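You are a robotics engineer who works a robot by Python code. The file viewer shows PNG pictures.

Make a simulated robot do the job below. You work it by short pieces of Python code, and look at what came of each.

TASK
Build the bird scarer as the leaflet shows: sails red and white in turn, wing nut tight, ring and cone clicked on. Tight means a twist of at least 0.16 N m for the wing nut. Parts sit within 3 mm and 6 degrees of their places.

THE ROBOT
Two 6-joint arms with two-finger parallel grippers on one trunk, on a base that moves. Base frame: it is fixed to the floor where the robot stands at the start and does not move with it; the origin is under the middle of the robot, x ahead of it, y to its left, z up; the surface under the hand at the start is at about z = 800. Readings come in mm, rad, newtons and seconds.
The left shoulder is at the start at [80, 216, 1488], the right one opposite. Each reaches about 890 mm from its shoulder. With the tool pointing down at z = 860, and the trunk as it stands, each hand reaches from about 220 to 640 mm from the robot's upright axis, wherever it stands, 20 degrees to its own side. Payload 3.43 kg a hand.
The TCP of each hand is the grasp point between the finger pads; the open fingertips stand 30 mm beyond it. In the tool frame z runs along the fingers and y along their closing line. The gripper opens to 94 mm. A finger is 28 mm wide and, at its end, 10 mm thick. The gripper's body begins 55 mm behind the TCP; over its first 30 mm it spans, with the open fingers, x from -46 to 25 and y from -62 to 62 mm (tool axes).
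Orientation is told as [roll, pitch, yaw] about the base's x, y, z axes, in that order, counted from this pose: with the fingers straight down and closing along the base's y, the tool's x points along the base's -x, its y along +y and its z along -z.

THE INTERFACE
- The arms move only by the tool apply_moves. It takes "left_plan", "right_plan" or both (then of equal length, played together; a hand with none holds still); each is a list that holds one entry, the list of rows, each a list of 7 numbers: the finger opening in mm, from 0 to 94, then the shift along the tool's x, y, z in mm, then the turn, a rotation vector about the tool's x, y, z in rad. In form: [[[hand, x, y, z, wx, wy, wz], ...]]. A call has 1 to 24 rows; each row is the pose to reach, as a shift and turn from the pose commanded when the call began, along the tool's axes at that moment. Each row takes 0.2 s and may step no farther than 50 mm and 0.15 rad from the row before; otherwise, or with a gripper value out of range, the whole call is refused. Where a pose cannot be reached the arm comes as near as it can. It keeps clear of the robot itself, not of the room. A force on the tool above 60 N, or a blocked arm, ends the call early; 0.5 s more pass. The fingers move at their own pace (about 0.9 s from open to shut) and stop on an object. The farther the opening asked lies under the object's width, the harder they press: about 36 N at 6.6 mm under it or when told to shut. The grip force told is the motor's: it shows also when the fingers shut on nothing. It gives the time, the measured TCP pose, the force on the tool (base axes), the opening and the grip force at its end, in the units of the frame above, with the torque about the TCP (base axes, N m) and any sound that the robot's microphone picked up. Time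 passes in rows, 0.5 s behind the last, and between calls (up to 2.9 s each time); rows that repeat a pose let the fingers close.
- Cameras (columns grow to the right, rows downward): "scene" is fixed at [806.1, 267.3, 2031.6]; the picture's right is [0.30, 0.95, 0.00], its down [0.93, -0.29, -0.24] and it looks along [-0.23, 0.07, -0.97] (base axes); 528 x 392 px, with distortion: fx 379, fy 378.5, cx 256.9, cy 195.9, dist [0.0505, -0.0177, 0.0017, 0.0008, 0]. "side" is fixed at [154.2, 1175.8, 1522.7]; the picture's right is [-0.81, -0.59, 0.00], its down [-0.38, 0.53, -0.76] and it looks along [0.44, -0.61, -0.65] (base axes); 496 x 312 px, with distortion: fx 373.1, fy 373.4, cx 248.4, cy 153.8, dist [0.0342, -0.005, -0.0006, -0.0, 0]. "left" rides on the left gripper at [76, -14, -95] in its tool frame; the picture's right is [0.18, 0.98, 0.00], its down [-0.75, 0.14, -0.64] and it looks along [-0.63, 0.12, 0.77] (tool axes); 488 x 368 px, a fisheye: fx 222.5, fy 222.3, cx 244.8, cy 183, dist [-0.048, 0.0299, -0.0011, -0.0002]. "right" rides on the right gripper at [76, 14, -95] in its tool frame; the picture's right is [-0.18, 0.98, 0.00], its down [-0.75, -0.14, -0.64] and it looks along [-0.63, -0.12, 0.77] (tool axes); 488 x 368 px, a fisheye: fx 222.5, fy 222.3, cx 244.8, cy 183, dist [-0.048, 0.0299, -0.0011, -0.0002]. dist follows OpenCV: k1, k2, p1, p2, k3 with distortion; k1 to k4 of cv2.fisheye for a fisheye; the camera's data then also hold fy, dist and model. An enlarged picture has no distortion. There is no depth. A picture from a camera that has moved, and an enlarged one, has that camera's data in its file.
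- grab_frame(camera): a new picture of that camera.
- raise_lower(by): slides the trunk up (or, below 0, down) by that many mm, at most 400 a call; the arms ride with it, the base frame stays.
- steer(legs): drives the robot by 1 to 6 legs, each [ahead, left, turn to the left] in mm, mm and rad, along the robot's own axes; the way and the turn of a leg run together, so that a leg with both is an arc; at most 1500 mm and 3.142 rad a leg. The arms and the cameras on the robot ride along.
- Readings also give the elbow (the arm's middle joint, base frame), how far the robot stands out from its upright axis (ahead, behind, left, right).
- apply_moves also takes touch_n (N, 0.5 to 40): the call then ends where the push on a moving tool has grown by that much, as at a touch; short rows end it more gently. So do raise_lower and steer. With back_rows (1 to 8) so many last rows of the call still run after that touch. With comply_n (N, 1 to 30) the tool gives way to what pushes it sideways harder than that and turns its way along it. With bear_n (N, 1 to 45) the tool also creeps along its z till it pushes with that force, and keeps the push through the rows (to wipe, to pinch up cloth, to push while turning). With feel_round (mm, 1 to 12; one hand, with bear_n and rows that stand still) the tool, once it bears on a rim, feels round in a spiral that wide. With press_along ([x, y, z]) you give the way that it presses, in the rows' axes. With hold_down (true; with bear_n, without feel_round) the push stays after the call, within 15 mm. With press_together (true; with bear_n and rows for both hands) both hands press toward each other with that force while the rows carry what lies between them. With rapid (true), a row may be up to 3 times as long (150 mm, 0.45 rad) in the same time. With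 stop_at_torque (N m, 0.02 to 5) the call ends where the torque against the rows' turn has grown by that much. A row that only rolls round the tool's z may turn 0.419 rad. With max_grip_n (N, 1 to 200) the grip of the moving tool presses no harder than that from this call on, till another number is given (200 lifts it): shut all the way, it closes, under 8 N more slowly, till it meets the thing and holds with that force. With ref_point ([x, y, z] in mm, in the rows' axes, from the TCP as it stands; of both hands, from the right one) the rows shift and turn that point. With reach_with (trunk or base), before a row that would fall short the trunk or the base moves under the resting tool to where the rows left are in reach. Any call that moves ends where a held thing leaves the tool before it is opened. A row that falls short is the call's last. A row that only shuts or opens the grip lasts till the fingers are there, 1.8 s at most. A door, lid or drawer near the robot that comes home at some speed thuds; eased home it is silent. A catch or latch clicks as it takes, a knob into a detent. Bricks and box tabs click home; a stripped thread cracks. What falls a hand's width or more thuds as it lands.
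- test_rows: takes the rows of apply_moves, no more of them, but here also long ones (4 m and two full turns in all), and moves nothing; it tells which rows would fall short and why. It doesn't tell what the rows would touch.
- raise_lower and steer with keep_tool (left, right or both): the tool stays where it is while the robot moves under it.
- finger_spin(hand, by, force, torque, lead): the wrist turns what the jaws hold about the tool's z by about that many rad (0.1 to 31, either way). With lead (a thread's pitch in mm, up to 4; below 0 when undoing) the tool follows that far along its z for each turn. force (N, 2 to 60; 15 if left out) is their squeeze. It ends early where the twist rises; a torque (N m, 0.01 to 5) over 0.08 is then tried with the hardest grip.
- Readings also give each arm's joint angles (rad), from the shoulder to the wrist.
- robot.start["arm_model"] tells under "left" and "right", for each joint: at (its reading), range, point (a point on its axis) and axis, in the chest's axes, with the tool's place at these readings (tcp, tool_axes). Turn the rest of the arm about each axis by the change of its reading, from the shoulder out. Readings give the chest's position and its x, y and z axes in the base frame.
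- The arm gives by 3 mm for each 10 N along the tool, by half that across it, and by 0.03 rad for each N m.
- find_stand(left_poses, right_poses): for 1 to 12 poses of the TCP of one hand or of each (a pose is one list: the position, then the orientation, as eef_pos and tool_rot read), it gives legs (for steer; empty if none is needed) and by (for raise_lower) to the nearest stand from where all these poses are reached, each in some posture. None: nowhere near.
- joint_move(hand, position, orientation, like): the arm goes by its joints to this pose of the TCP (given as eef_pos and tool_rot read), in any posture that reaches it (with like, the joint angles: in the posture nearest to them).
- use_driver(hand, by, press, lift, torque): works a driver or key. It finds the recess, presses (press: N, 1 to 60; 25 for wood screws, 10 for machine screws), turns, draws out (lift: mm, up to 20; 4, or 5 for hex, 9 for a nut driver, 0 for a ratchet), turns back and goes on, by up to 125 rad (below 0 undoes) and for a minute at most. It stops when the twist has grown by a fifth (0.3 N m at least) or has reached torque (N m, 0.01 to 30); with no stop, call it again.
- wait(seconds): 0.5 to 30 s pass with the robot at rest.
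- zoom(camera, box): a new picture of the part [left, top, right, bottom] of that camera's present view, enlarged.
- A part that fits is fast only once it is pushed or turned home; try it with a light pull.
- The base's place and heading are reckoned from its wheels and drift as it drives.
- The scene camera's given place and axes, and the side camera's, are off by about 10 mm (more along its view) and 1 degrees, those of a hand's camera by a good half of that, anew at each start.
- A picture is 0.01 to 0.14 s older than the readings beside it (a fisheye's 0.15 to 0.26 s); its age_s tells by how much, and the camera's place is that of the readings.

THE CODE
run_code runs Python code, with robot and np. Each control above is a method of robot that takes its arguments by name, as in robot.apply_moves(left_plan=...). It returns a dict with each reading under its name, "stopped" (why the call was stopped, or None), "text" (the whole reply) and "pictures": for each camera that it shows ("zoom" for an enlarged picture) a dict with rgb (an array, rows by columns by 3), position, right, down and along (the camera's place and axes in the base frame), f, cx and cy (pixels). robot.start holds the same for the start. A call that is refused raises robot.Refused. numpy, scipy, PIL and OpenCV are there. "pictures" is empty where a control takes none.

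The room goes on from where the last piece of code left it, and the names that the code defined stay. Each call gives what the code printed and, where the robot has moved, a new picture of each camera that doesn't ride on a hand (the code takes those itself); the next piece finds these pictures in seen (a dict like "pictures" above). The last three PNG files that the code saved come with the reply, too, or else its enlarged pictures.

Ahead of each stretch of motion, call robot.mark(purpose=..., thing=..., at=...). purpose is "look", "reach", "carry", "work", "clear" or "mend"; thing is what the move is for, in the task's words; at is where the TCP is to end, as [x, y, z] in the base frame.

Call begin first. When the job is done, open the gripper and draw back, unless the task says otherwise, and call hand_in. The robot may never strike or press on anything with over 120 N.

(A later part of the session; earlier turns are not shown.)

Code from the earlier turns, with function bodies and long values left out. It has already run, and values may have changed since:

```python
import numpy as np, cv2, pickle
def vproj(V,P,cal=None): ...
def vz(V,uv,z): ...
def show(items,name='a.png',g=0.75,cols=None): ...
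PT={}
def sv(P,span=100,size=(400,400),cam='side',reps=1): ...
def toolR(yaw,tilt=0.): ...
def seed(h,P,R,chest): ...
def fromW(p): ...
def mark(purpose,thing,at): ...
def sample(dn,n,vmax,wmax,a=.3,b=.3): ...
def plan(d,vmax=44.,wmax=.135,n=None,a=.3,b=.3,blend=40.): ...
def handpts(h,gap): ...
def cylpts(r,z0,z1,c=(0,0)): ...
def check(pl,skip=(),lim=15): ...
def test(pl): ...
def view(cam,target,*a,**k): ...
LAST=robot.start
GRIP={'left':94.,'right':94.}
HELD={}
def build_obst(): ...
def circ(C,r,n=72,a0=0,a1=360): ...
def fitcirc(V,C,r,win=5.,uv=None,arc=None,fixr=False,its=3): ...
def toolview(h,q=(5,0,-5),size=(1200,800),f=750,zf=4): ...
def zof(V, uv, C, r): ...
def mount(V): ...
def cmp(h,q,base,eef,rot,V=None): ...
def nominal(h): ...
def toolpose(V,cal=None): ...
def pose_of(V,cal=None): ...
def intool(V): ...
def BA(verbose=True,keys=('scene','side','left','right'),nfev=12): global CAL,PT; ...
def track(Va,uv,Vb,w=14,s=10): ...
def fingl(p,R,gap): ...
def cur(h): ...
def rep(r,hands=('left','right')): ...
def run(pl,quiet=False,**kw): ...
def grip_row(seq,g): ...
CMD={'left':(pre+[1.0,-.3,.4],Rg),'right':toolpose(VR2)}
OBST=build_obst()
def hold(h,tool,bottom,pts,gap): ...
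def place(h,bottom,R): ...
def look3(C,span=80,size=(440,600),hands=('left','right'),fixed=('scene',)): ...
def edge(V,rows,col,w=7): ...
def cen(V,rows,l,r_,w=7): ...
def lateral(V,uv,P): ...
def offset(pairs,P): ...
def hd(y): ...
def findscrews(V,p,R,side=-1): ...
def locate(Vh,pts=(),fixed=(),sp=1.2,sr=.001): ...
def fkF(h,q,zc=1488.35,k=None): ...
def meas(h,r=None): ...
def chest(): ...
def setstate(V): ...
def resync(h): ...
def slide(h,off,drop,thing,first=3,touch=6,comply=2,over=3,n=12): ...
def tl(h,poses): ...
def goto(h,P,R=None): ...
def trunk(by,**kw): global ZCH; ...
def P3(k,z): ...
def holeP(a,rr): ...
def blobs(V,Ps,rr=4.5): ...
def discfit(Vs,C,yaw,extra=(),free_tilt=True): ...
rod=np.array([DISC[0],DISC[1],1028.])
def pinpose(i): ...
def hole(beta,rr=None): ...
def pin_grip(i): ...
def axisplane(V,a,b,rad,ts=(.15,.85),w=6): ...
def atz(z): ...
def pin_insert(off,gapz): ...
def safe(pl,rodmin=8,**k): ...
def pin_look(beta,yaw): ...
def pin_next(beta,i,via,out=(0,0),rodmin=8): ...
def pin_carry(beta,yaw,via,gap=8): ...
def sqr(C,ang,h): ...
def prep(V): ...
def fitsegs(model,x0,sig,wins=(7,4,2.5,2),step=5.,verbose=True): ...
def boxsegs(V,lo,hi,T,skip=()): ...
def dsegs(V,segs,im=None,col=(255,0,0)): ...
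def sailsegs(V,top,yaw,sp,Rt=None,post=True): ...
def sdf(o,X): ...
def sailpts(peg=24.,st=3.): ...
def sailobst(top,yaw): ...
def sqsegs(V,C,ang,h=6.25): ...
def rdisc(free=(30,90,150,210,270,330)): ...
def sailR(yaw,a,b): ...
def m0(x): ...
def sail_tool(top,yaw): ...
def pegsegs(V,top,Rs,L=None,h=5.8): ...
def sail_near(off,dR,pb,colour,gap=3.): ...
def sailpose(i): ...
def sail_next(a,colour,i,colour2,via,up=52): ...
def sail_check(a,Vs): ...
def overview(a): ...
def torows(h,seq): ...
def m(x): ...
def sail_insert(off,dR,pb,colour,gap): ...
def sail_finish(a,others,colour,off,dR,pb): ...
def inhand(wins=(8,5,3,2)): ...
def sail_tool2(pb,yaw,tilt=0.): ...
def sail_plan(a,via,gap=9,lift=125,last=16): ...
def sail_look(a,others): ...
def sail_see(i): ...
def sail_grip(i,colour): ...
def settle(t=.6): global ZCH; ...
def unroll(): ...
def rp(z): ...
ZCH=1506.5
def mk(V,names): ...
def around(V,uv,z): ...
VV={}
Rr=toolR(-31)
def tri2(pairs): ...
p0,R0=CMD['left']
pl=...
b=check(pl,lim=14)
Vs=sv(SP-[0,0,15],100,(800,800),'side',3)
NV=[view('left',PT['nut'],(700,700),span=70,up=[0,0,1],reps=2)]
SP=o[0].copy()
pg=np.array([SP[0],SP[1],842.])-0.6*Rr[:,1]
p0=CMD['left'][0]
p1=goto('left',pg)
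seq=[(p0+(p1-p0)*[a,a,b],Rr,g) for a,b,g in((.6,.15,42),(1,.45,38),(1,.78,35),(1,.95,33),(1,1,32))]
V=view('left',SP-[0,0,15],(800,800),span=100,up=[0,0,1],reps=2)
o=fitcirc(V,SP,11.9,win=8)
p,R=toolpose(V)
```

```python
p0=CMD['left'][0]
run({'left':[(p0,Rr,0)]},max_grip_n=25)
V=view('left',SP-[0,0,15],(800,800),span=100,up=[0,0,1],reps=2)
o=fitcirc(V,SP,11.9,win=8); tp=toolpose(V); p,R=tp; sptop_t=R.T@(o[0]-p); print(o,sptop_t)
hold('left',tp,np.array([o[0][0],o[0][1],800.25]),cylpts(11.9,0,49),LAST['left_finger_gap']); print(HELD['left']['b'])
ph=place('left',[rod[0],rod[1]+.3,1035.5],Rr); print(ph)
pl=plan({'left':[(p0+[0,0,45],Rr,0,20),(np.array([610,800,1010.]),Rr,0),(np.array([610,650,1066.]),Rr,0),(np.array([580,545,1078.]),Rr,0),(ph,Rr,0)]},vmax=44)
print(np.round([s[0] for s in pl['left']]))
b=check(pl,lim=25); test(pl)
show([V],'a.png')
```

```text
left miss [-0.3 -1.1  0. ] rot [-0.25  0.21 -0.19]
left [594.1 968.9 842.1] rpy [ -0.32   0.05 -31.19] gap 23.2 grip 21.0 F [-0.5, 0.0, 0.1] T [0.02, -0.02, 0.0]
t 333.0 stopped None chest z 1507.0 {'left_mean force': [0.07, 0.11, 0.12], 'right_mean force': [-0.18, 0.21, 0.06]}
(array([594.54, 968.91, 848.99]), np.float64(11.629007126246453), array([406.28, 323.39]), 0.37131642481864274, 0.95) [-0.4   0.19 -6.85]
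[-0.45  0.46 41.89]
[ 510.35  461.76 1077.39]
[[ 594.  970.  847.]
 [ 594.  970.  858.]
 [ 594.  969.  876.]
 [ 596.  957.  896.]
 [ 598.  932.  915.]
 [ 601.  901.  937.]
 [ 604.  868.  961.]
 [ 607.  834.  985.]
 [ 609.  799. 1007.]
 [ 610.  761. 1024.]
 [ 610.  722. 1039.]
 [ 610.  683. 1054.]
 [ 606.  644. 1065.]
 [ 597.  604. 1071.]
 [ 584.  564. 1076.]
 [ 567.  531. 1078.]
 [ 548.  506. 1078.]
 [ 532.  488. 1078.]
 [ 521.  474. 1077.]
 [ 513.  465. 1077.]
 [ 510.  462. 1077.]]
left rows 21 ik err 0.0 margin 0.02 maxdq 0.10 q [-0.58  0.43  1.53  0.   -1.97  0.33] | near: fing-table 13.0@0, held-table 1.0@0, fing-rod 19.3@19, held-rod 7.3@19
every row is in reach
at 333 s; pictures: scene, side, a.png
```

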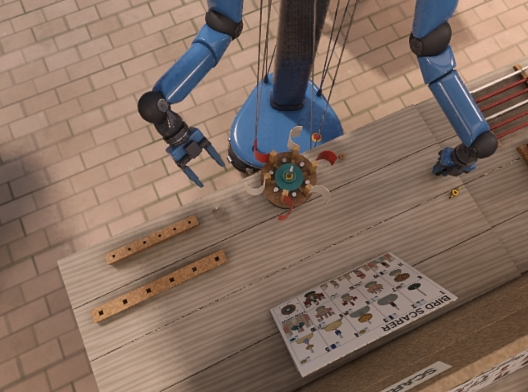

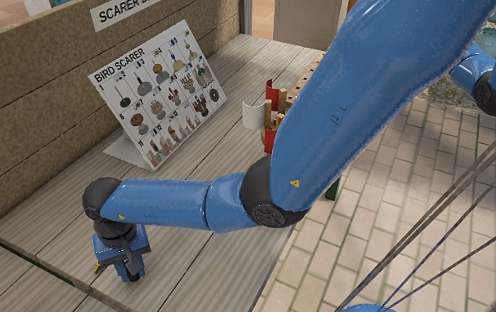

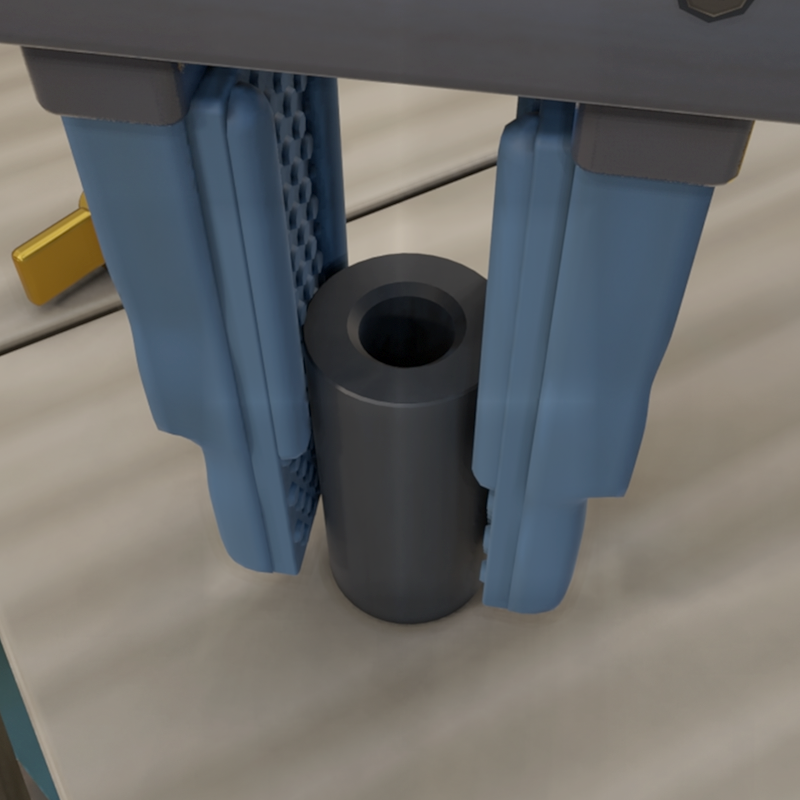

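```python
mark('carry','second black spacer',[510.4,461.8,991.6])
run(pl); settle(.5)
p,R=meas('left'); print(p+R@HELD['left']['b'])
L=look3(np.array([rod[0],rod[1],1030.]),span=80,size=(600,800),fixed=('side',))
show(list(L.values()),'a.png',cols=3)
```

```text
left miss [0.6 0.5 1.7] rot [-0.32  0.2  -0.21]
left [ 510.9  462.3 1079.1] rpy [ -0.38   0.   -31.21] gap 23.2 grip 21.4 F [0.7, 0.2, -1.0] T [0.03, 0.0, 0.03]
t 337.7 stopped None chest z 1507.0 
[ 511.6   461.98 1037.4 ]
at 338 s; pictures: scene, side, a.png
```

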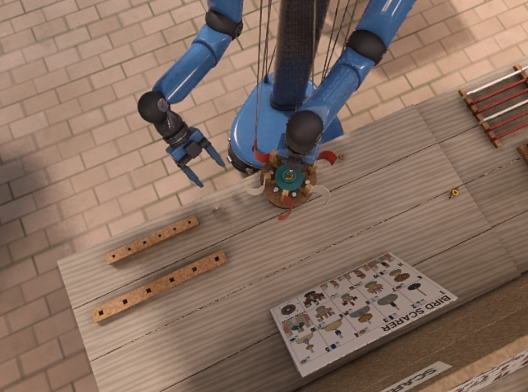

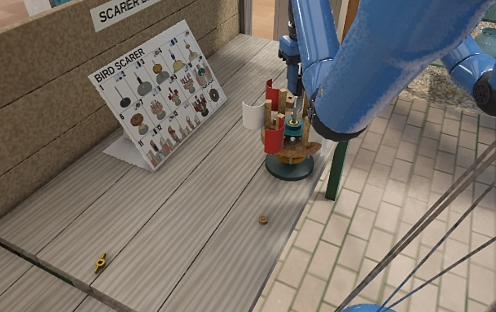

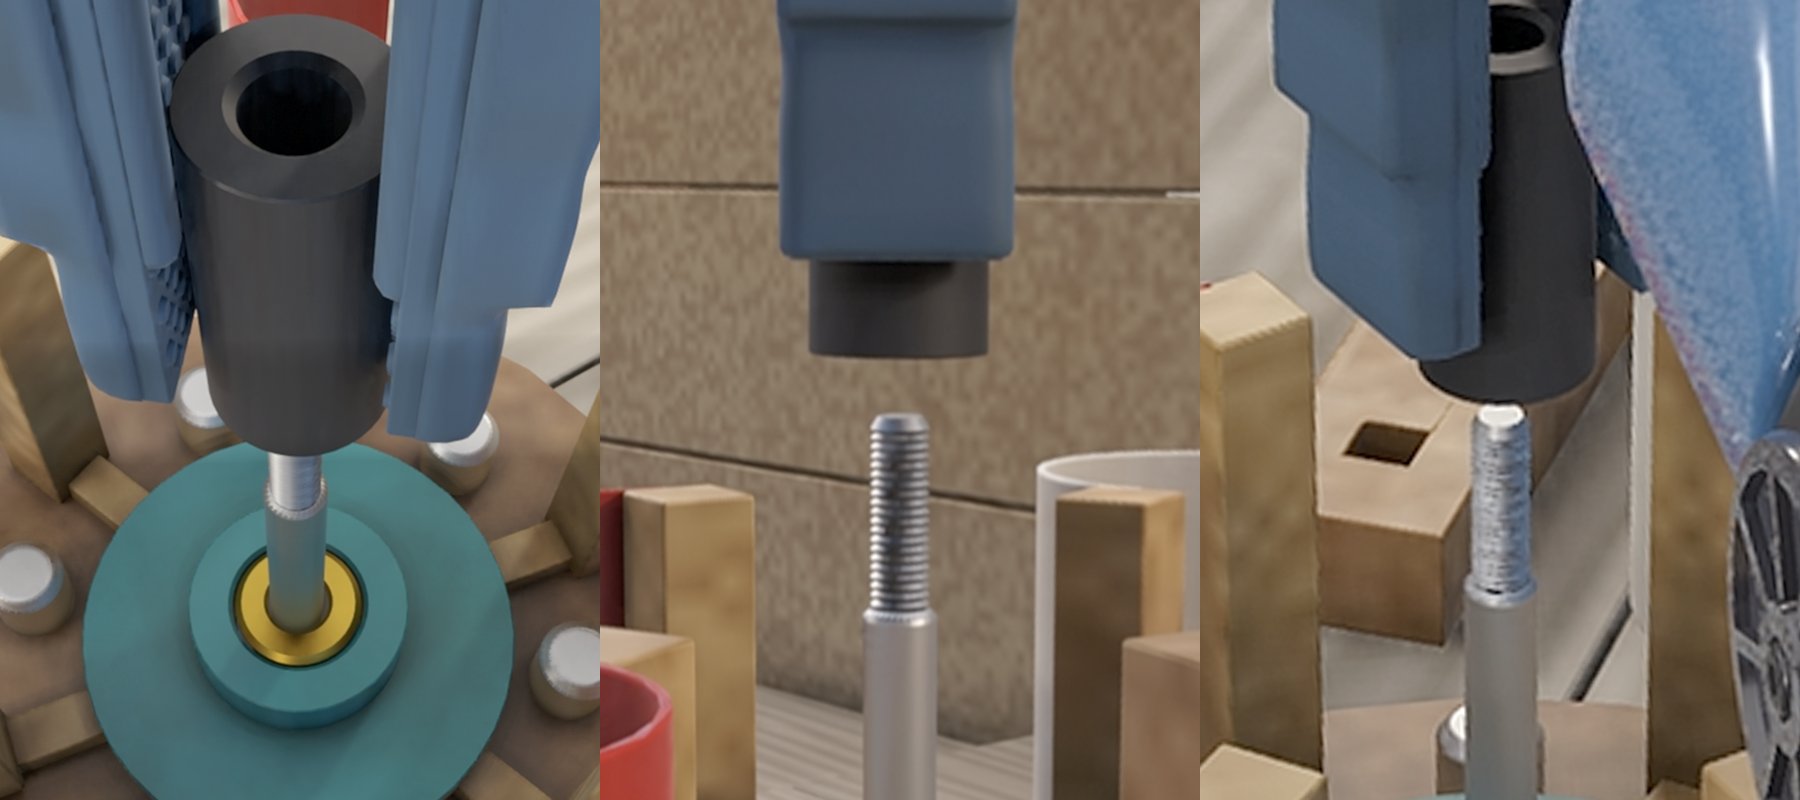

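```python
p0=CMD['left'][0]; p1=p0+[.9,1.0,0]
seq=[(p1-[0,0,z],Rr,0) for z in (1.5,4,8,13,19,25,30,32)]
run({'left':seq},touch_n=3); 
p,R=meas('left'); print(p+R@HELD['left']['b'])
L=look3(np.array([rod[0],rod[1],1003.]),span=60,size=(600,800),fixed=('side',))
show(list(L.values()),'a.png',cols=3)
```

```text
left miss [ 0.2 -0.6  4. ] rot [-0.3   0.09 -0.15]
left [ 511.5  462.2 1049.4] rpy [ -0.3   -0.08 -31.15] gap 23.2 grip 21.3 F [-0.6, 0.4, -0.6] T [0.0, 0.0, 0.03]
t 340.3 stopped None chest z 1507.0 
[ 512.02  462.14 1007.51]
at 340 s; pictures: scene, side, a.png
```

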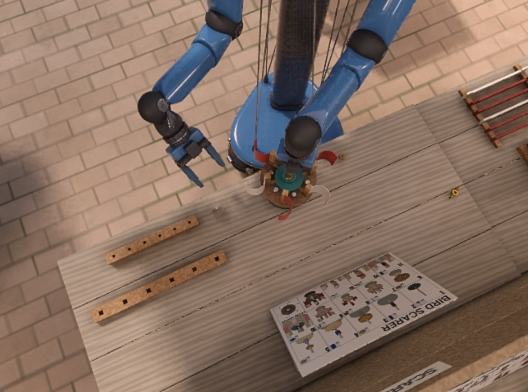

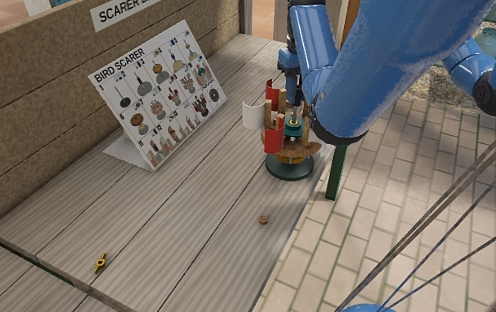

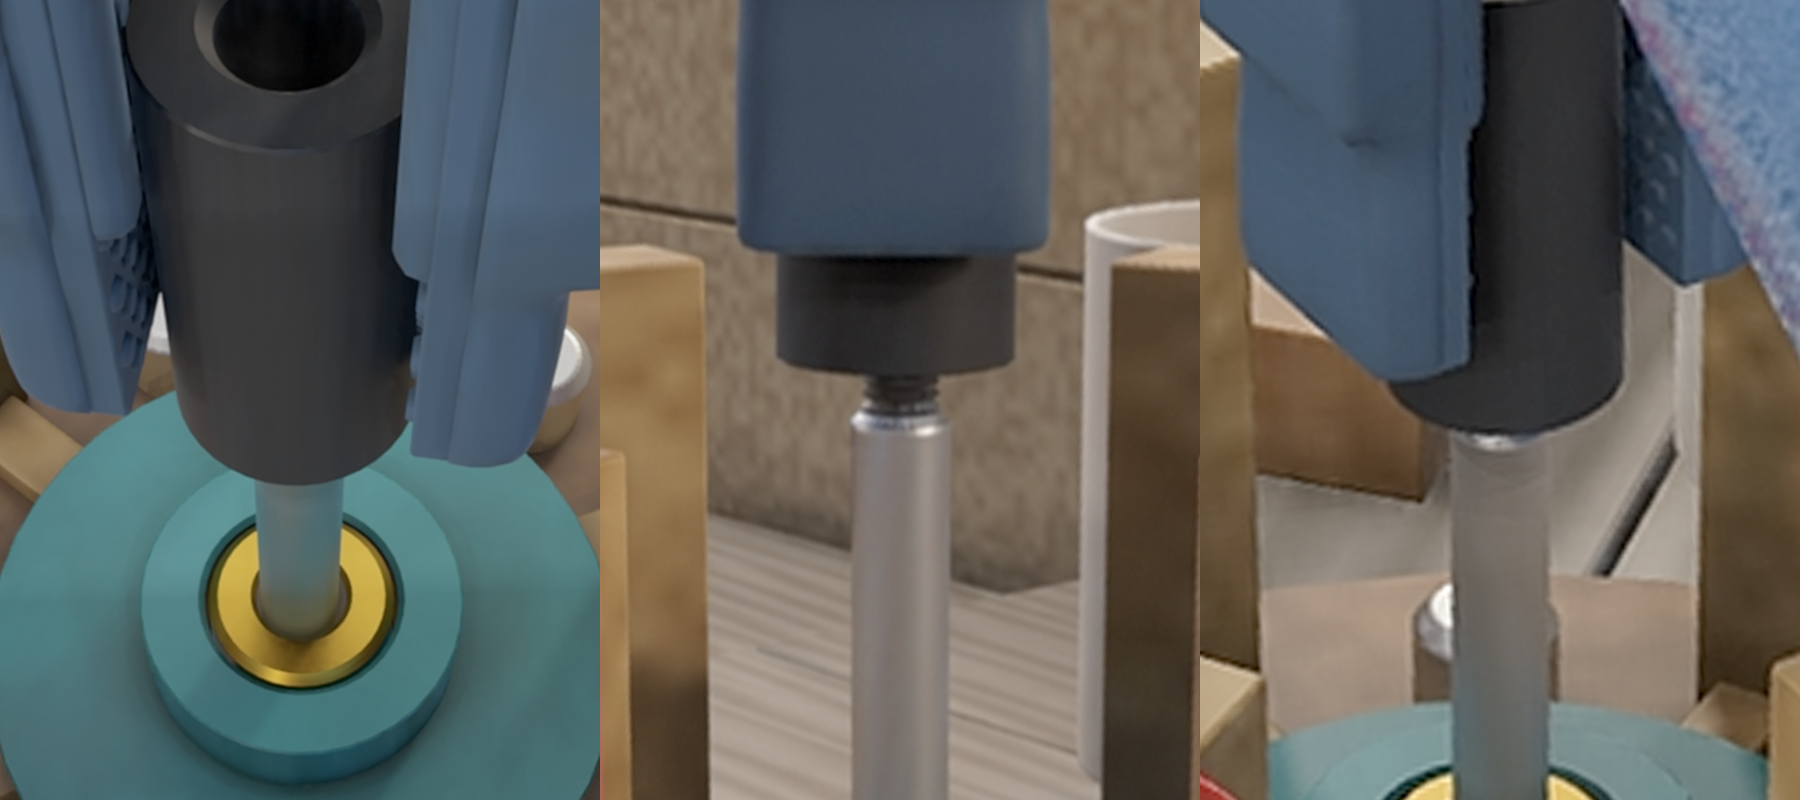

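```python
d=slide('left',np.array([-.5,0.]),57.8,'second black spacer',first=3,touch=5,comply=2,over=4,n=14)
p,R=meas('left'); print(p+R@HELD['left']['b'])
L=look3(np.array([rod[0],rod[1],975.]),span=90,size=(600,800),fixed=('side',))
show(list(L.values()),'a.png',cols=3)
```

```text
left miss [ 0.2 -1.2  9.9] rot [-0.27  0.13 -0.22]
left resynced
left [511.9 461.6 993.4] rpy [ -0.3   -0.02 -31.22] gap 23.0 grip 21.6 F [-2.2, 1.3, 3.0] T [0.02, -0.05, 0.02]
t 343.8 stopped stopped in row 15 (left hand): the force on the tool changed by as much as was asked; the commanded pose now lies on the row's line, as far along as the tool got chest z 1507.0 
went down 56.0 of 57.8
[512.45 461.57 951.56]
at 344 s; pictures: scene, side, a.png
```

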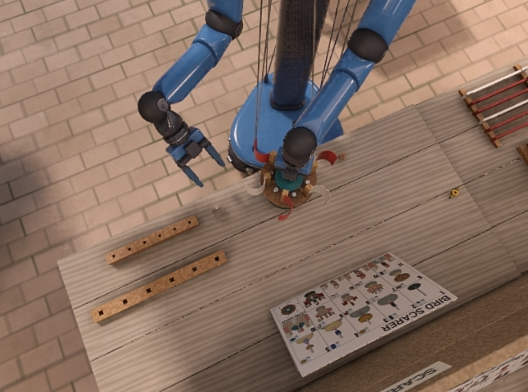

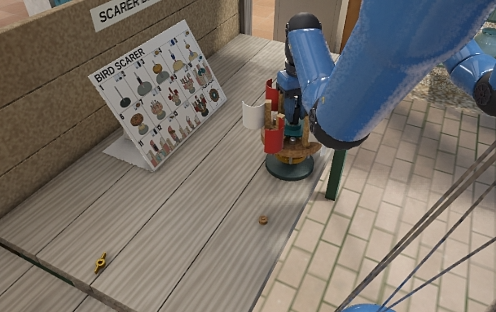

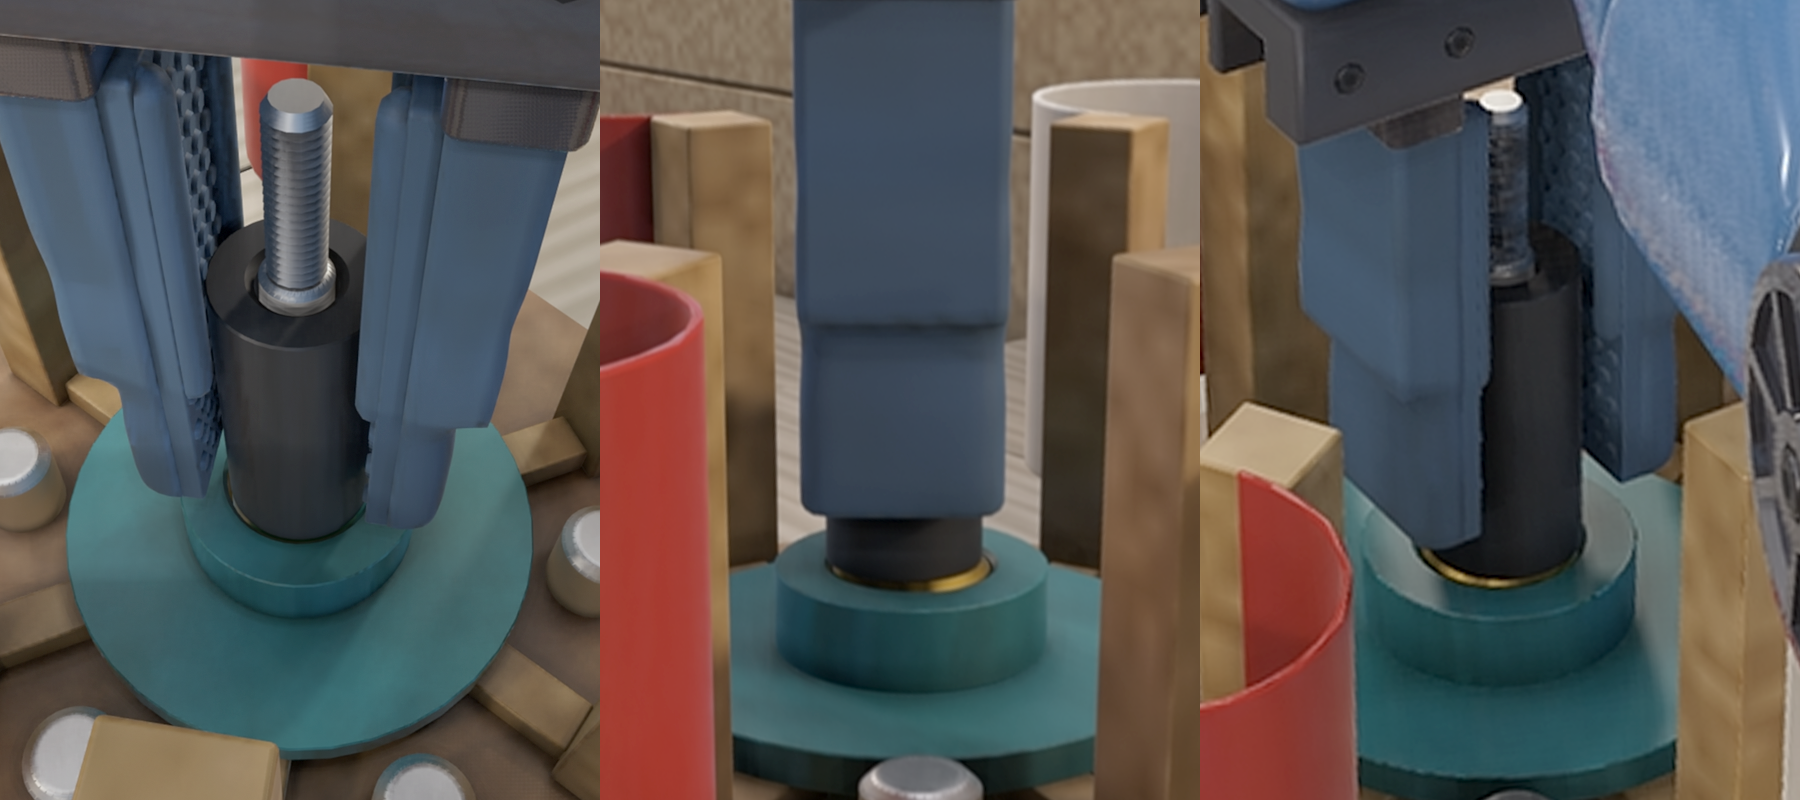

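```python
N0=PT['nut'].copy()
Ns=sv(N0,70,(660,660),'side',4); Nc=sv(N0,70,(660,660),'scene',4)
show([Ns,Nc,NV[0]],'a.png',cols=3)
```

```text
at 344 s; pictures: none, as the robot has not moved
```

View a.png

```text
The path a.png is not an absolute path, it should start with `/`. Maybe you meant /a.png?
```

```python
show([Ns,Nc],'a.png',cols=2); show([NV[0],VV['nut']],'b.png',cols=2)
```

```text
at 344 s; pictures: a.png, b.png
```

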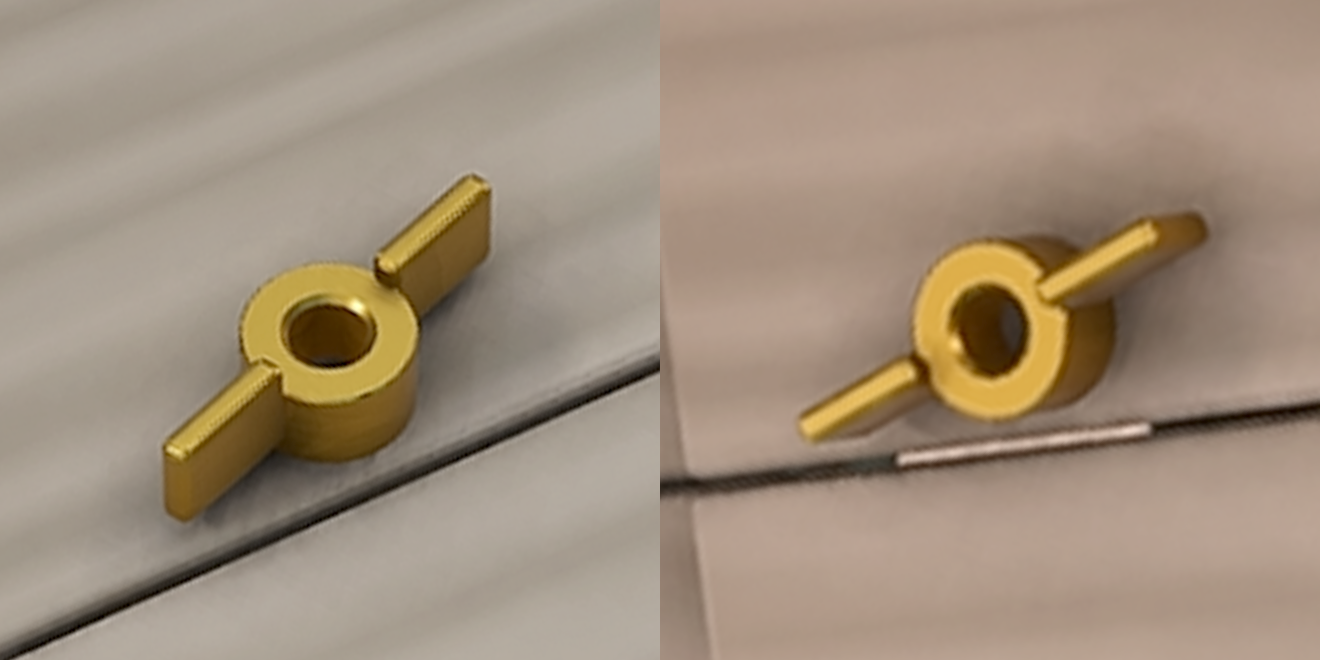

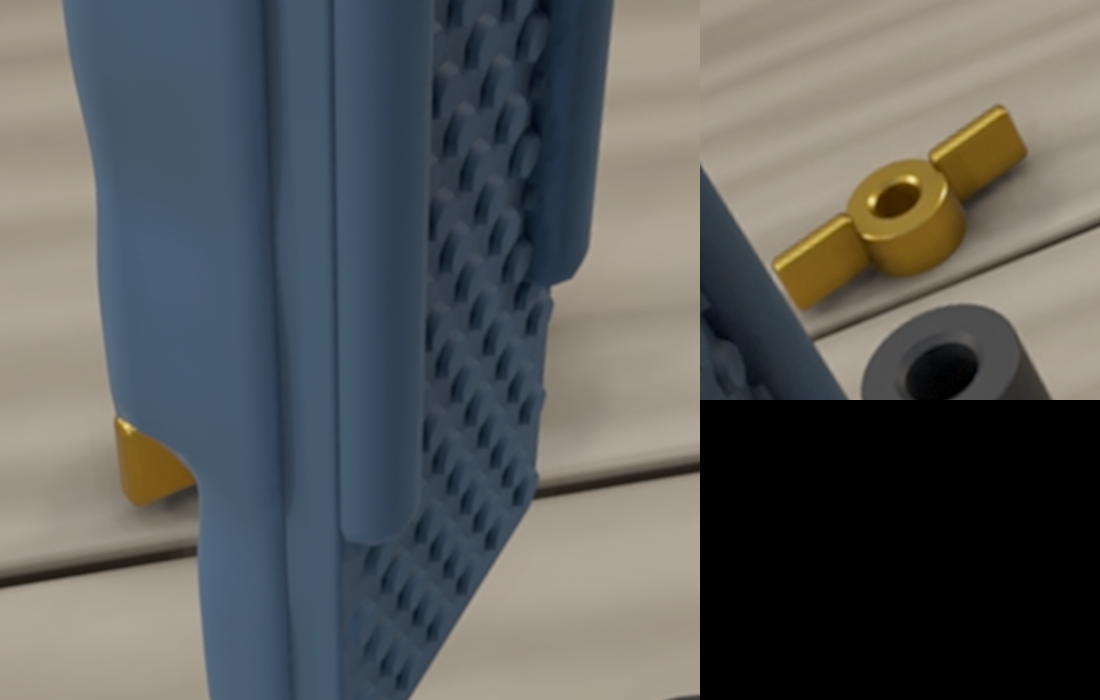

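```python
w1=tri2([(Ns,(174,450)),(Nc,(147,427))]); w2=tri2([(Ns,(480,180)),(Nc,(492,228))]); hc=tri2([(Ns,(329,331)),(Nc,(330,329))])
print(w1,w2,hc,np.linalg.norm(w1-w2),np.degrees(np.arctan2(*(w2-w1)[1::-1])))
a=np.ravel(vz(Ns,np.array([174.,450]),812.3)); b_=np.ravel(vz(Ns,np.array([480.,180]),812.3)); print(a,b_,np.degrees(np.arctan2(*(b_-a)[1::-1])))
print(fitcirc(Ns,N0,9,win=8),fitcirc(Nc,N0,9,win=8))
yawN=np.degrees(np.arctan2(*(b_-a)[1::-1])); RN=toolR(yawN)
pn=np.array([N0[0],N0[1],832.])
for z in (880,860,845,832):
    q,e=seed('left',np.array([N0[0],N0[1],z]),RN,chest()); print(z,np.round(q,2),e)
tl('left',[(np.array([511,462,1070.]),Rr),(np.array([620,800,1000.]),toolR(-45)),(pn+[0,0,40],RN),(pn,RN)])
pr=np.array([511,462,1061.])
tl('left',[(pr,Rr)]+[(pr,toolR(y)) for y in (20,70,115,60,0,-60,-120,-170,-210)])
```

```text
[ 664.46 1011.68  812.5 ] [687.49 968.91 812.77] [675.7  990.39 809.99] 48.578060266644904 -61.69852446909729
[ 664.65 1011.66  812.3 ] [687.78 968.73 812.3 ] -61.689534866272865
(array([675.46, 990.46, 810.23]), np.float64(9.222375233336923), array([328.97, 331.32]), 0.43156888613978656, 0.8583333333333333) (array([675.59, 990.35, 810.23]), np.float64(9.265552687457099), array([329.26, 330.3 ]), 0.3162639816747976, 0.925)
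880 [ 0.59  0.52  0.    0.76 -0.   -1.28 -1.38] 0.0024829999015978563
860 [ 0.59  0.58  0.    0.59 -0.   -1.17 -1.38] 0.0270054271332354
845 [ 0.59  0.67  0.    0.36 -0.   -1.03 -1.38] 0.04741128671503272
832 [ 0.59  0.55  0.    0.59 -0.   -1.12 -1.38] 7.298633801132501
left left hand would fall short: row 4 (row 4: the arm is stretched; short by 10.0 mm and 0.0 rad; the last pose is in reach with the trunk moved by -100.0 mm; with reach_with the robot looks for a place from which the rows are in reach)
left every row is in reach
at 344 s; pictures: scene, side
```

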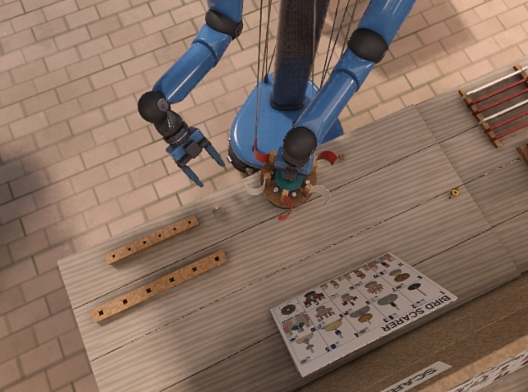

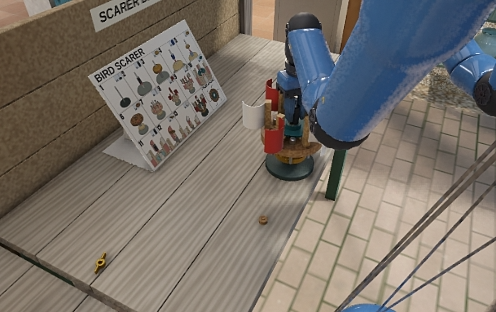

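```python
p1,R1=CMD['left']
mark('clear','second black spacer',[512,462,1072])
run({'left':[(p1,R1,36)]},quiet=True); print(LAST['left_finger_gap'],LAST['left_wrist_force'])
HELD.pop('left',None); GRIP['left']=36
OBST['sp2']=('cyl',rod.copy(),11.9,949,999)
N0=np.array([675.55,990.4,810.2]); pn=np.array([N0[0],N0[1],832.])-0.5*RN[:,1]
pl=plan({'left':[(np.array([p1[0],p1[1],1076.]),Rr,36,20),(np.array([578,525,1070.]),toolR(-36),36),(np.array([630,790,1005.]),toolR(-50),34),(pn+[-2,-8,85],RN,32),(pn+[0,0,58],RN,32)]},vmax=46)
print(np.round([s[0] for s in pl['left']])[:9],len(pl['left']))
b=check(pl,lim=20); test(pl)
pR,RR=CMD['right']; check({'right':[(pR-[0,0,25],RR,70),(pR-[0,0,50],RR,70)]},lim=80)
assert b[('fing','rod')][0]>8
mark('reach','wing nut',pn)
run(pl); settle(.5)
V=view('left',N0,(800,800),span=80,up=[0,0,1],reps=2)
o=fitcirc(V,N0,9.1,win=10); print(o)
Vs=sv(N0,80,(800,800),'side',3)
show([V,Vs],'a.png')
```

```text
36.1 [0.0, 0.0, -0.3]
[[ 512.  462.  998.]
 [ 512.  462. 1009.]
 [ 512.  462. 1027.]
 [ 512.  462. 1051.]
 [ 522.  471. 1075.]
 [ 549.  497. 1073.]
 [ 574.  531. 1068.]
 [ 587.  571. 1059.]
 [ 595.  612. 1049.]] 22
left rows 22 ik err 0.0 margin 0.05 maxdq 0.13 q [ 0.59  0.5   0.83 -0.   -1.33 -1.38] | near: fing-rod 7.8@4, fing-boss 15.7@0, fing-ring2 15.9@0, fing-sp2 5.7@0
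every row is in reach
right rows 2 ik err 0.0 margin 0.47 maxdq 0.08 q [ 0.5   0.06  1.63  0.76 -1.48 -1.31] | near: arm-s@90 44.0@0, arm-s@210 44.0@0, arm-s@330 44.0@0, arm-s@150 44.0@0, arm-s@30 44.0@0, arm-s@270 44.0@0
Traceback (most recent call last):
  File "code141", line 12, in <module>
    assert b[('fing','rod')][0]>8
           ^^^^^^^^^^^^^^^^^^^^^^
AssertionError
at 345 s; pictures: scene, side
```

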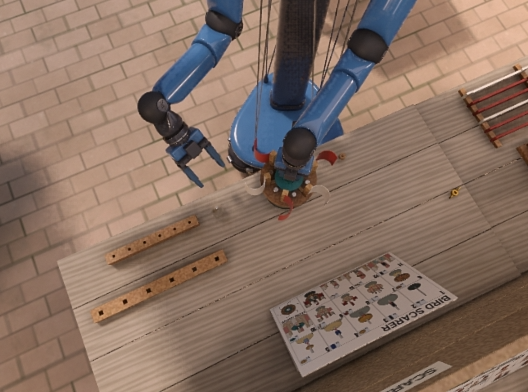

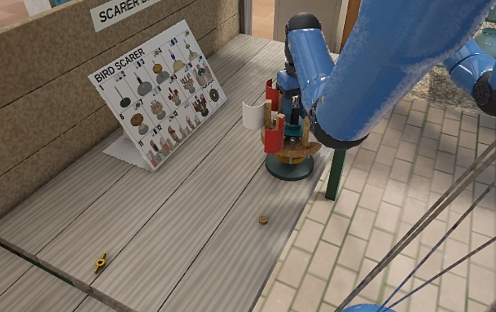

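```python
pl=plan({'left':[(np.array([p1[0],p1[1],1082.]),Rr,38,14),(np.array([580,510,1074.]),toolR(-35),38),(np.array([630,790,1005.]),toolR(-50),34),(pn+[-2,-8,85],RN,32),(pn+[0,0,58],RN,32)]},vmax=46)
print(np.round([s[0] for s in pl['left']])[:9],len(pl['left']))
b=check(pl,lim=20); test(pl)
assert b[('fing','rod')][0]>10
mark('reach','wing nut',pn)
run(pl); settle(.5)
V=view('left',N0,(800,800),span=80,up=[0,0,1],reps=2)
o=fitcirc(V,N0,9.1,win=10); print(o)
Vs=sv(N0,80,(800,800),'side',3)
show([V,Vs],'a.png')
```

```text
[[ 512.  462.  998.]
 [ 512.  462. 1010.]
 [ 512.  462. 1028.]
 [ 512.  462. 1053.]
 [ 518.  466. 1080.]
 [ 549.  488. 1078.]
 [ 577.  520. 1071.]
 [ 589.  561. 1061.]
 [ 597.  603. 1051.]] 22
left rows 22 ik err 0.0 margin 0.03 maxdq 0.14 q [ 0.59  0.5   0.83 -0.   -1.33 -1.38] | near: fing-rod 12.3@4, fing-boss 15.8@0, fing-ring2 15.9@0, fing-sp2 5.7@0
every row is in reach
left miss [ 0.8 -0.9 -4. ] rot [-0.33  0.13 -0.12]
left [675.9 989.3 886. ] rpy [ -0.27  -0.23 -61.81] gap 32.1 grip 0.0 F [-0.1, 0.2, 0.5] T [-0.02, -0.02, 0.0]
t 349.5 stopped None chest z 1507.0 
(array([675.53, 990.61, 810.2 ]), np.float64(9.169100373654505), array([398.36, 401.12]), 0.1959028013201405, 0.775)
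at 350 s; pictures: scene, side, a.png
```

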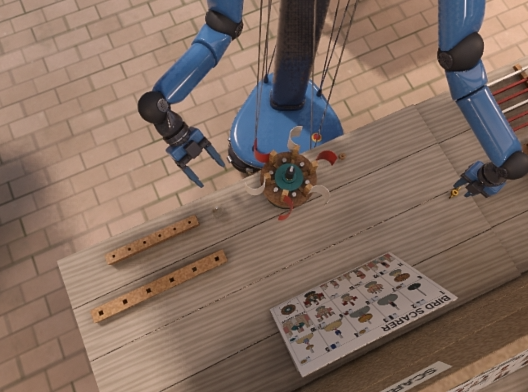

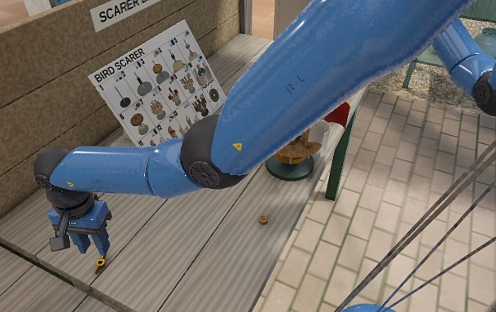

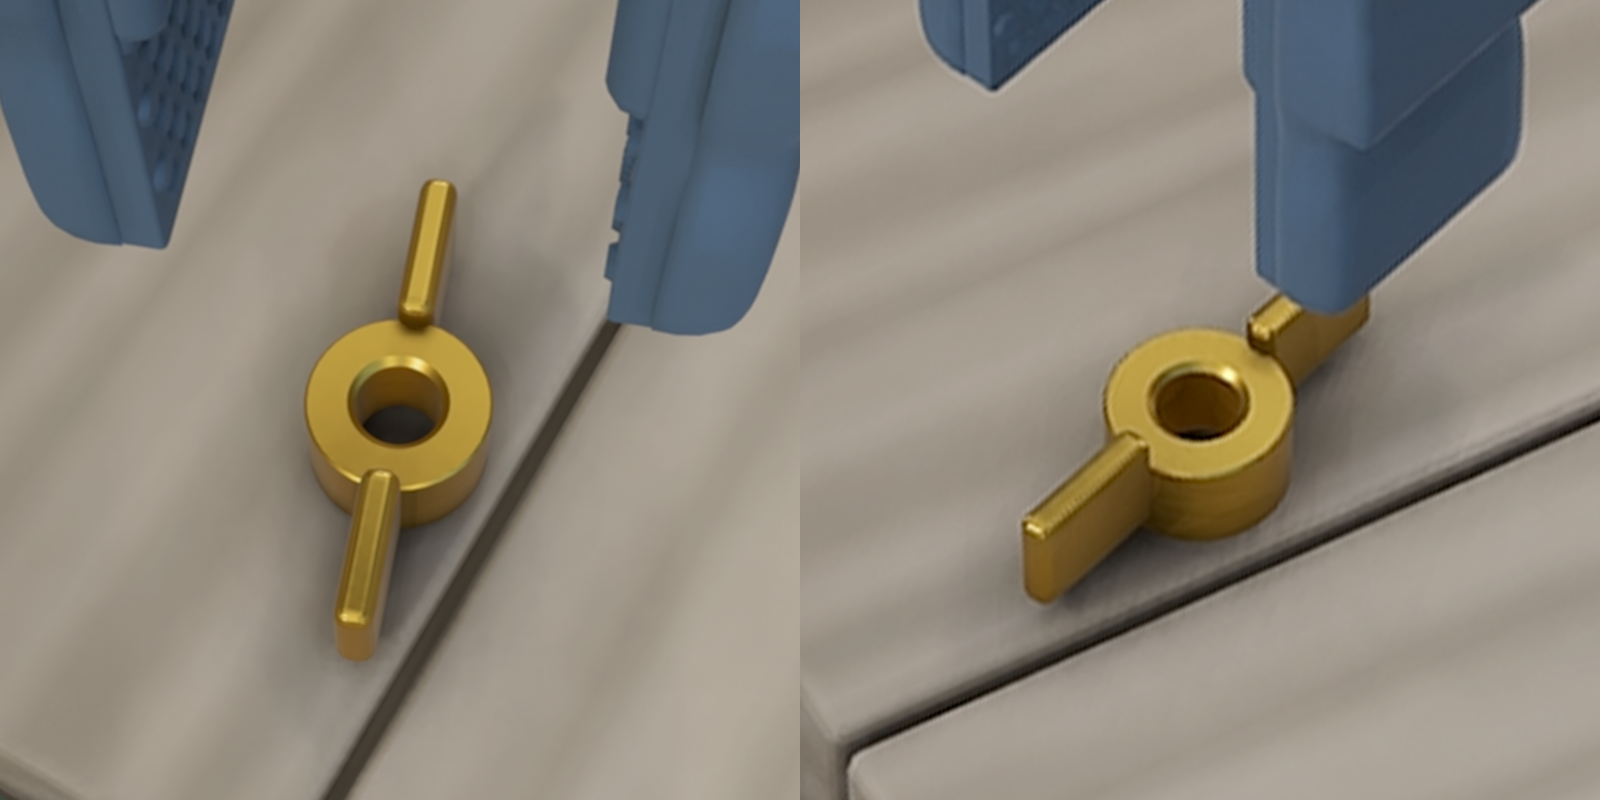

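```python
CMD['left']=(CMD['left'][0]-[0,0,3.3],CMD['left'][1])
OBST.pop('nut',None)
trunk(-45); settle(.5); print(meas('left')[0],ZCH)
V=view('left',N0,(800,800),span=60,up=[0,0,1],reps=2)
o=fitcirc(V,N0,9.15,win=12); p,R=toolpose(V); print(o,R.T@(o[0]-p))
Vs=sv(N0,60,(800,800),'side',4)
os_=fitcirc(Vs,N0,9.15,win=12); print(os_)
g=LAST['left_finger_gap']
for W in (V,Vs):
    print(np.round(vproj(W,np.array([p+R@[sx*14,sy*g/2,30] for sx in(1,-1) for sy in(1,-1)])),0).tolist())
show([V,Vs],'a.png')
```

```text
trunk [55.2, 670.6, 1462.4] [-794.0, 46.0] None
[676.1  988.84 841.1 ] 1462.4
(array([676.4 , 990.75, 810.2 ]), np.float64(9.22690823661539), array([387.65, 396.7 ]), 0.20700113360549657, 0.9166666666666666) [ 1.67  1.28 30.89]
(array([675.55, 990.72, 810.2 ]), np.float64(9.26984493780936), array([395.42, 400.63]), 0.46364652035896026, 0.6583333333333333)
[[156.0, 503.0], [598.0, 570.0], [240.0, 200.0], [642.0, 256.0]]
[[135.0, 379.0], [455.0, 605.0], [383.0, 163.0], [703.0, 382.0]]
at 352 s; pictures: scene, side, a.png
```

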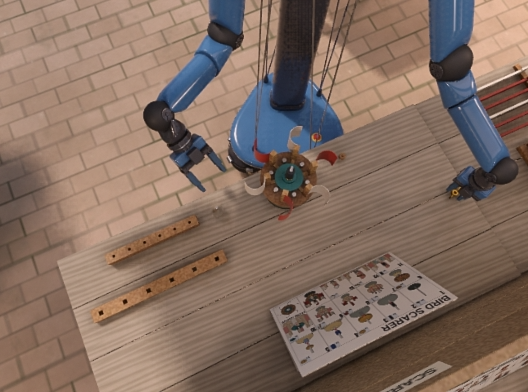

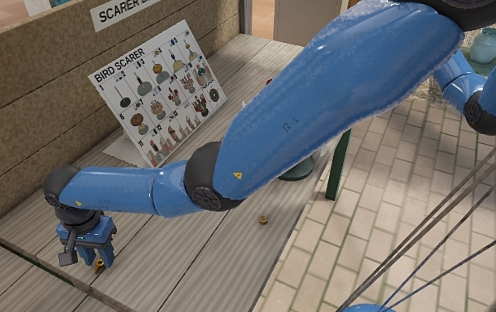

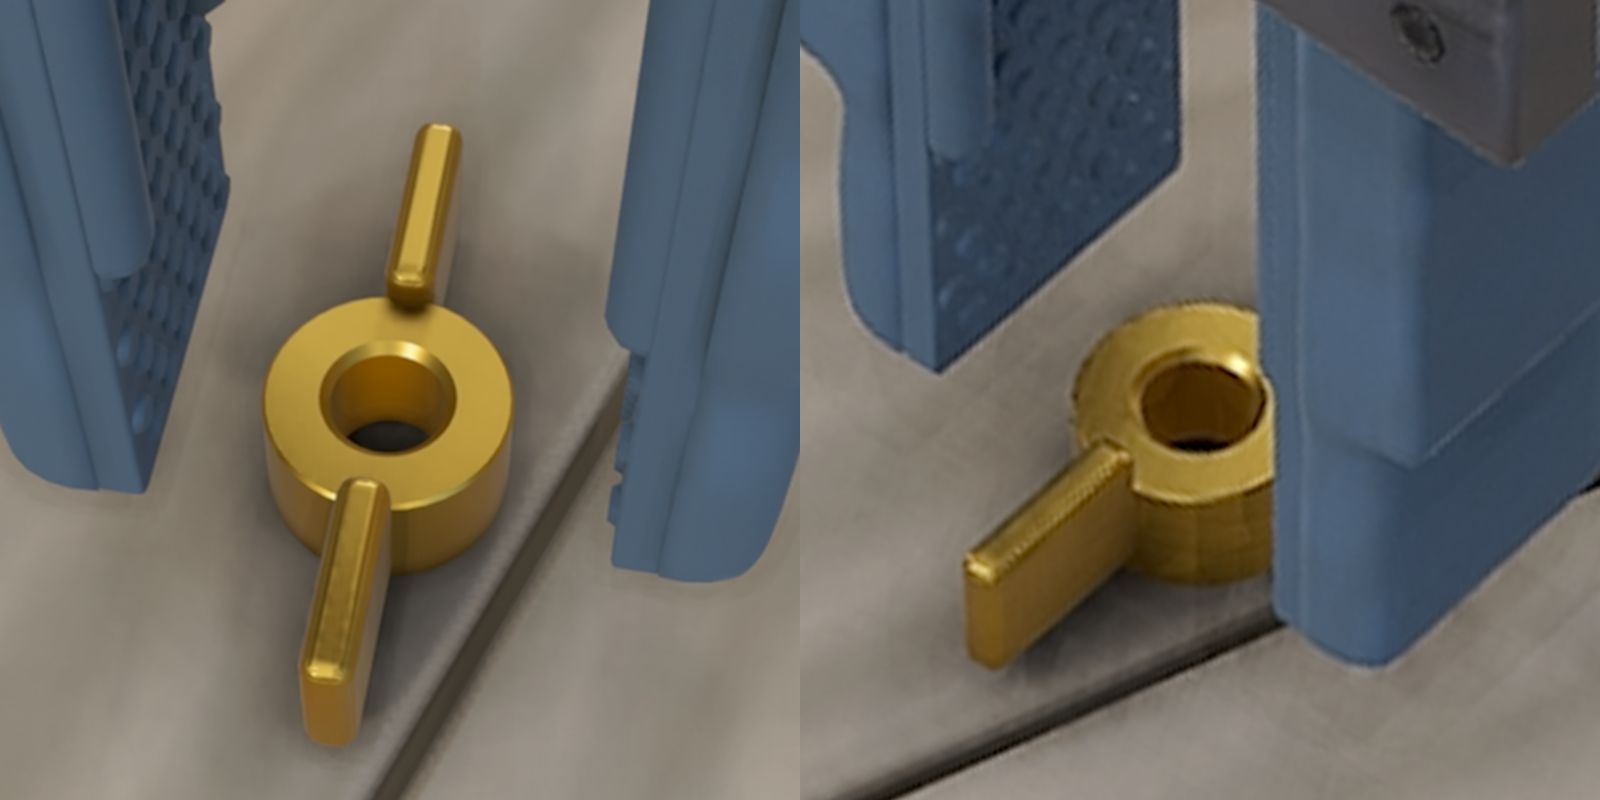

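```python
zt=(p+R@[0,0,29.6])[2]
for W,cs,nc in ((V,[(145,492),(613,565),(229,185)],o[2]),(Vs,[(137,372),(477,615),(380,165)],os_[2])):
    c=np.array([np.ravel(vz(W,np.array(u,float),zt)) for u in cs]); ct=(c-p)@R
    mid=(c[1]+c[2])/2; n=np.ravel(vz(W,nc,810.2))
    print(np.round(ct,2).tolist(),'mid',R.T@(mid-p),'nut-mid (tool)',R.T@(n-mid),'world',n-mid)
```

```text
[[13.55, 16.91, 29.48], [13.62, -17.0, 29.61], [-15.07, 17.12, 29.6]] mid [-0.73  0.06 29.6 ] nut-mid (tool) [2.4  1.22 1.28] world [-0.06  2.69 -1.3 ]
[[13.66, 16.12, 29.48], [13.83, -18.07, 29.61], [-13.43, 15.88, 29.6]] mid [ 0.2  -1.09 29.6 ] nut-mid (tool) [1.85 1.61 1.28] world [ 0.55  2.38 -1.3 ]
at 352 s; pictures: none, as the robot has not moved
```

```python
p0=CMD['left'][0]; d=np.array([.2,2.4,-8.4])
run({'left':[(p0+d*[.8,.8,.35],RN,29),(p0+d*[1,1,.8],RN,26),(p0+d,RN,25)]},touch_n=5); settle(.5)
V=view('left',N0,(800,800),span=60,up=[0,0,1],reps=2)
o=fitcirc(V,N0,9.15,win=12); p,R=toolpose(V); print(o,R.T@(o[0]-p),p)
Vs=sv(N0,60,(800,800),'side',4)
g=LAST['left_finger_gap']
for W in (V,Vs):
    print(np.round(vproj(W,np.array([p+R@[sx*14,sy*g/2,30] for sx in(1,-1) for sy in(1,-1)])),0).tolist())
show([V,Vs],'a.png')
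```

```text
left miss [ 1.6  0.3 -0.7] rot [-0.35  0.18 -0.05]
left [676.9 992.8 832.6] rpy [ -0.33  -0.22 -61.74] gap 29.4 grip 0.0 F [0.2, 0.0, 0.6] T [0.03, 0.01, 0.02]
t 353.2 stopped None chest z 1462.4 
(array([676.09, 990.45, 810.2 ]), np.float64(9.199613484107457), array([393.35, 396.45]), 0.22636154375365097, 0.8666666666666667) [-0.73 -1.08 21.45] [676.78 991.74 831.64]
[[185.0, 601.0], [521.0, 642.0], [254.0, 308.0], [557.0, 341.0]]
[[132.0, 485.0], [382.0, 662.0], [379.0, 269.0], [628.0, 441.0]]
at 354 s; pictures: scene, side, a.png
```

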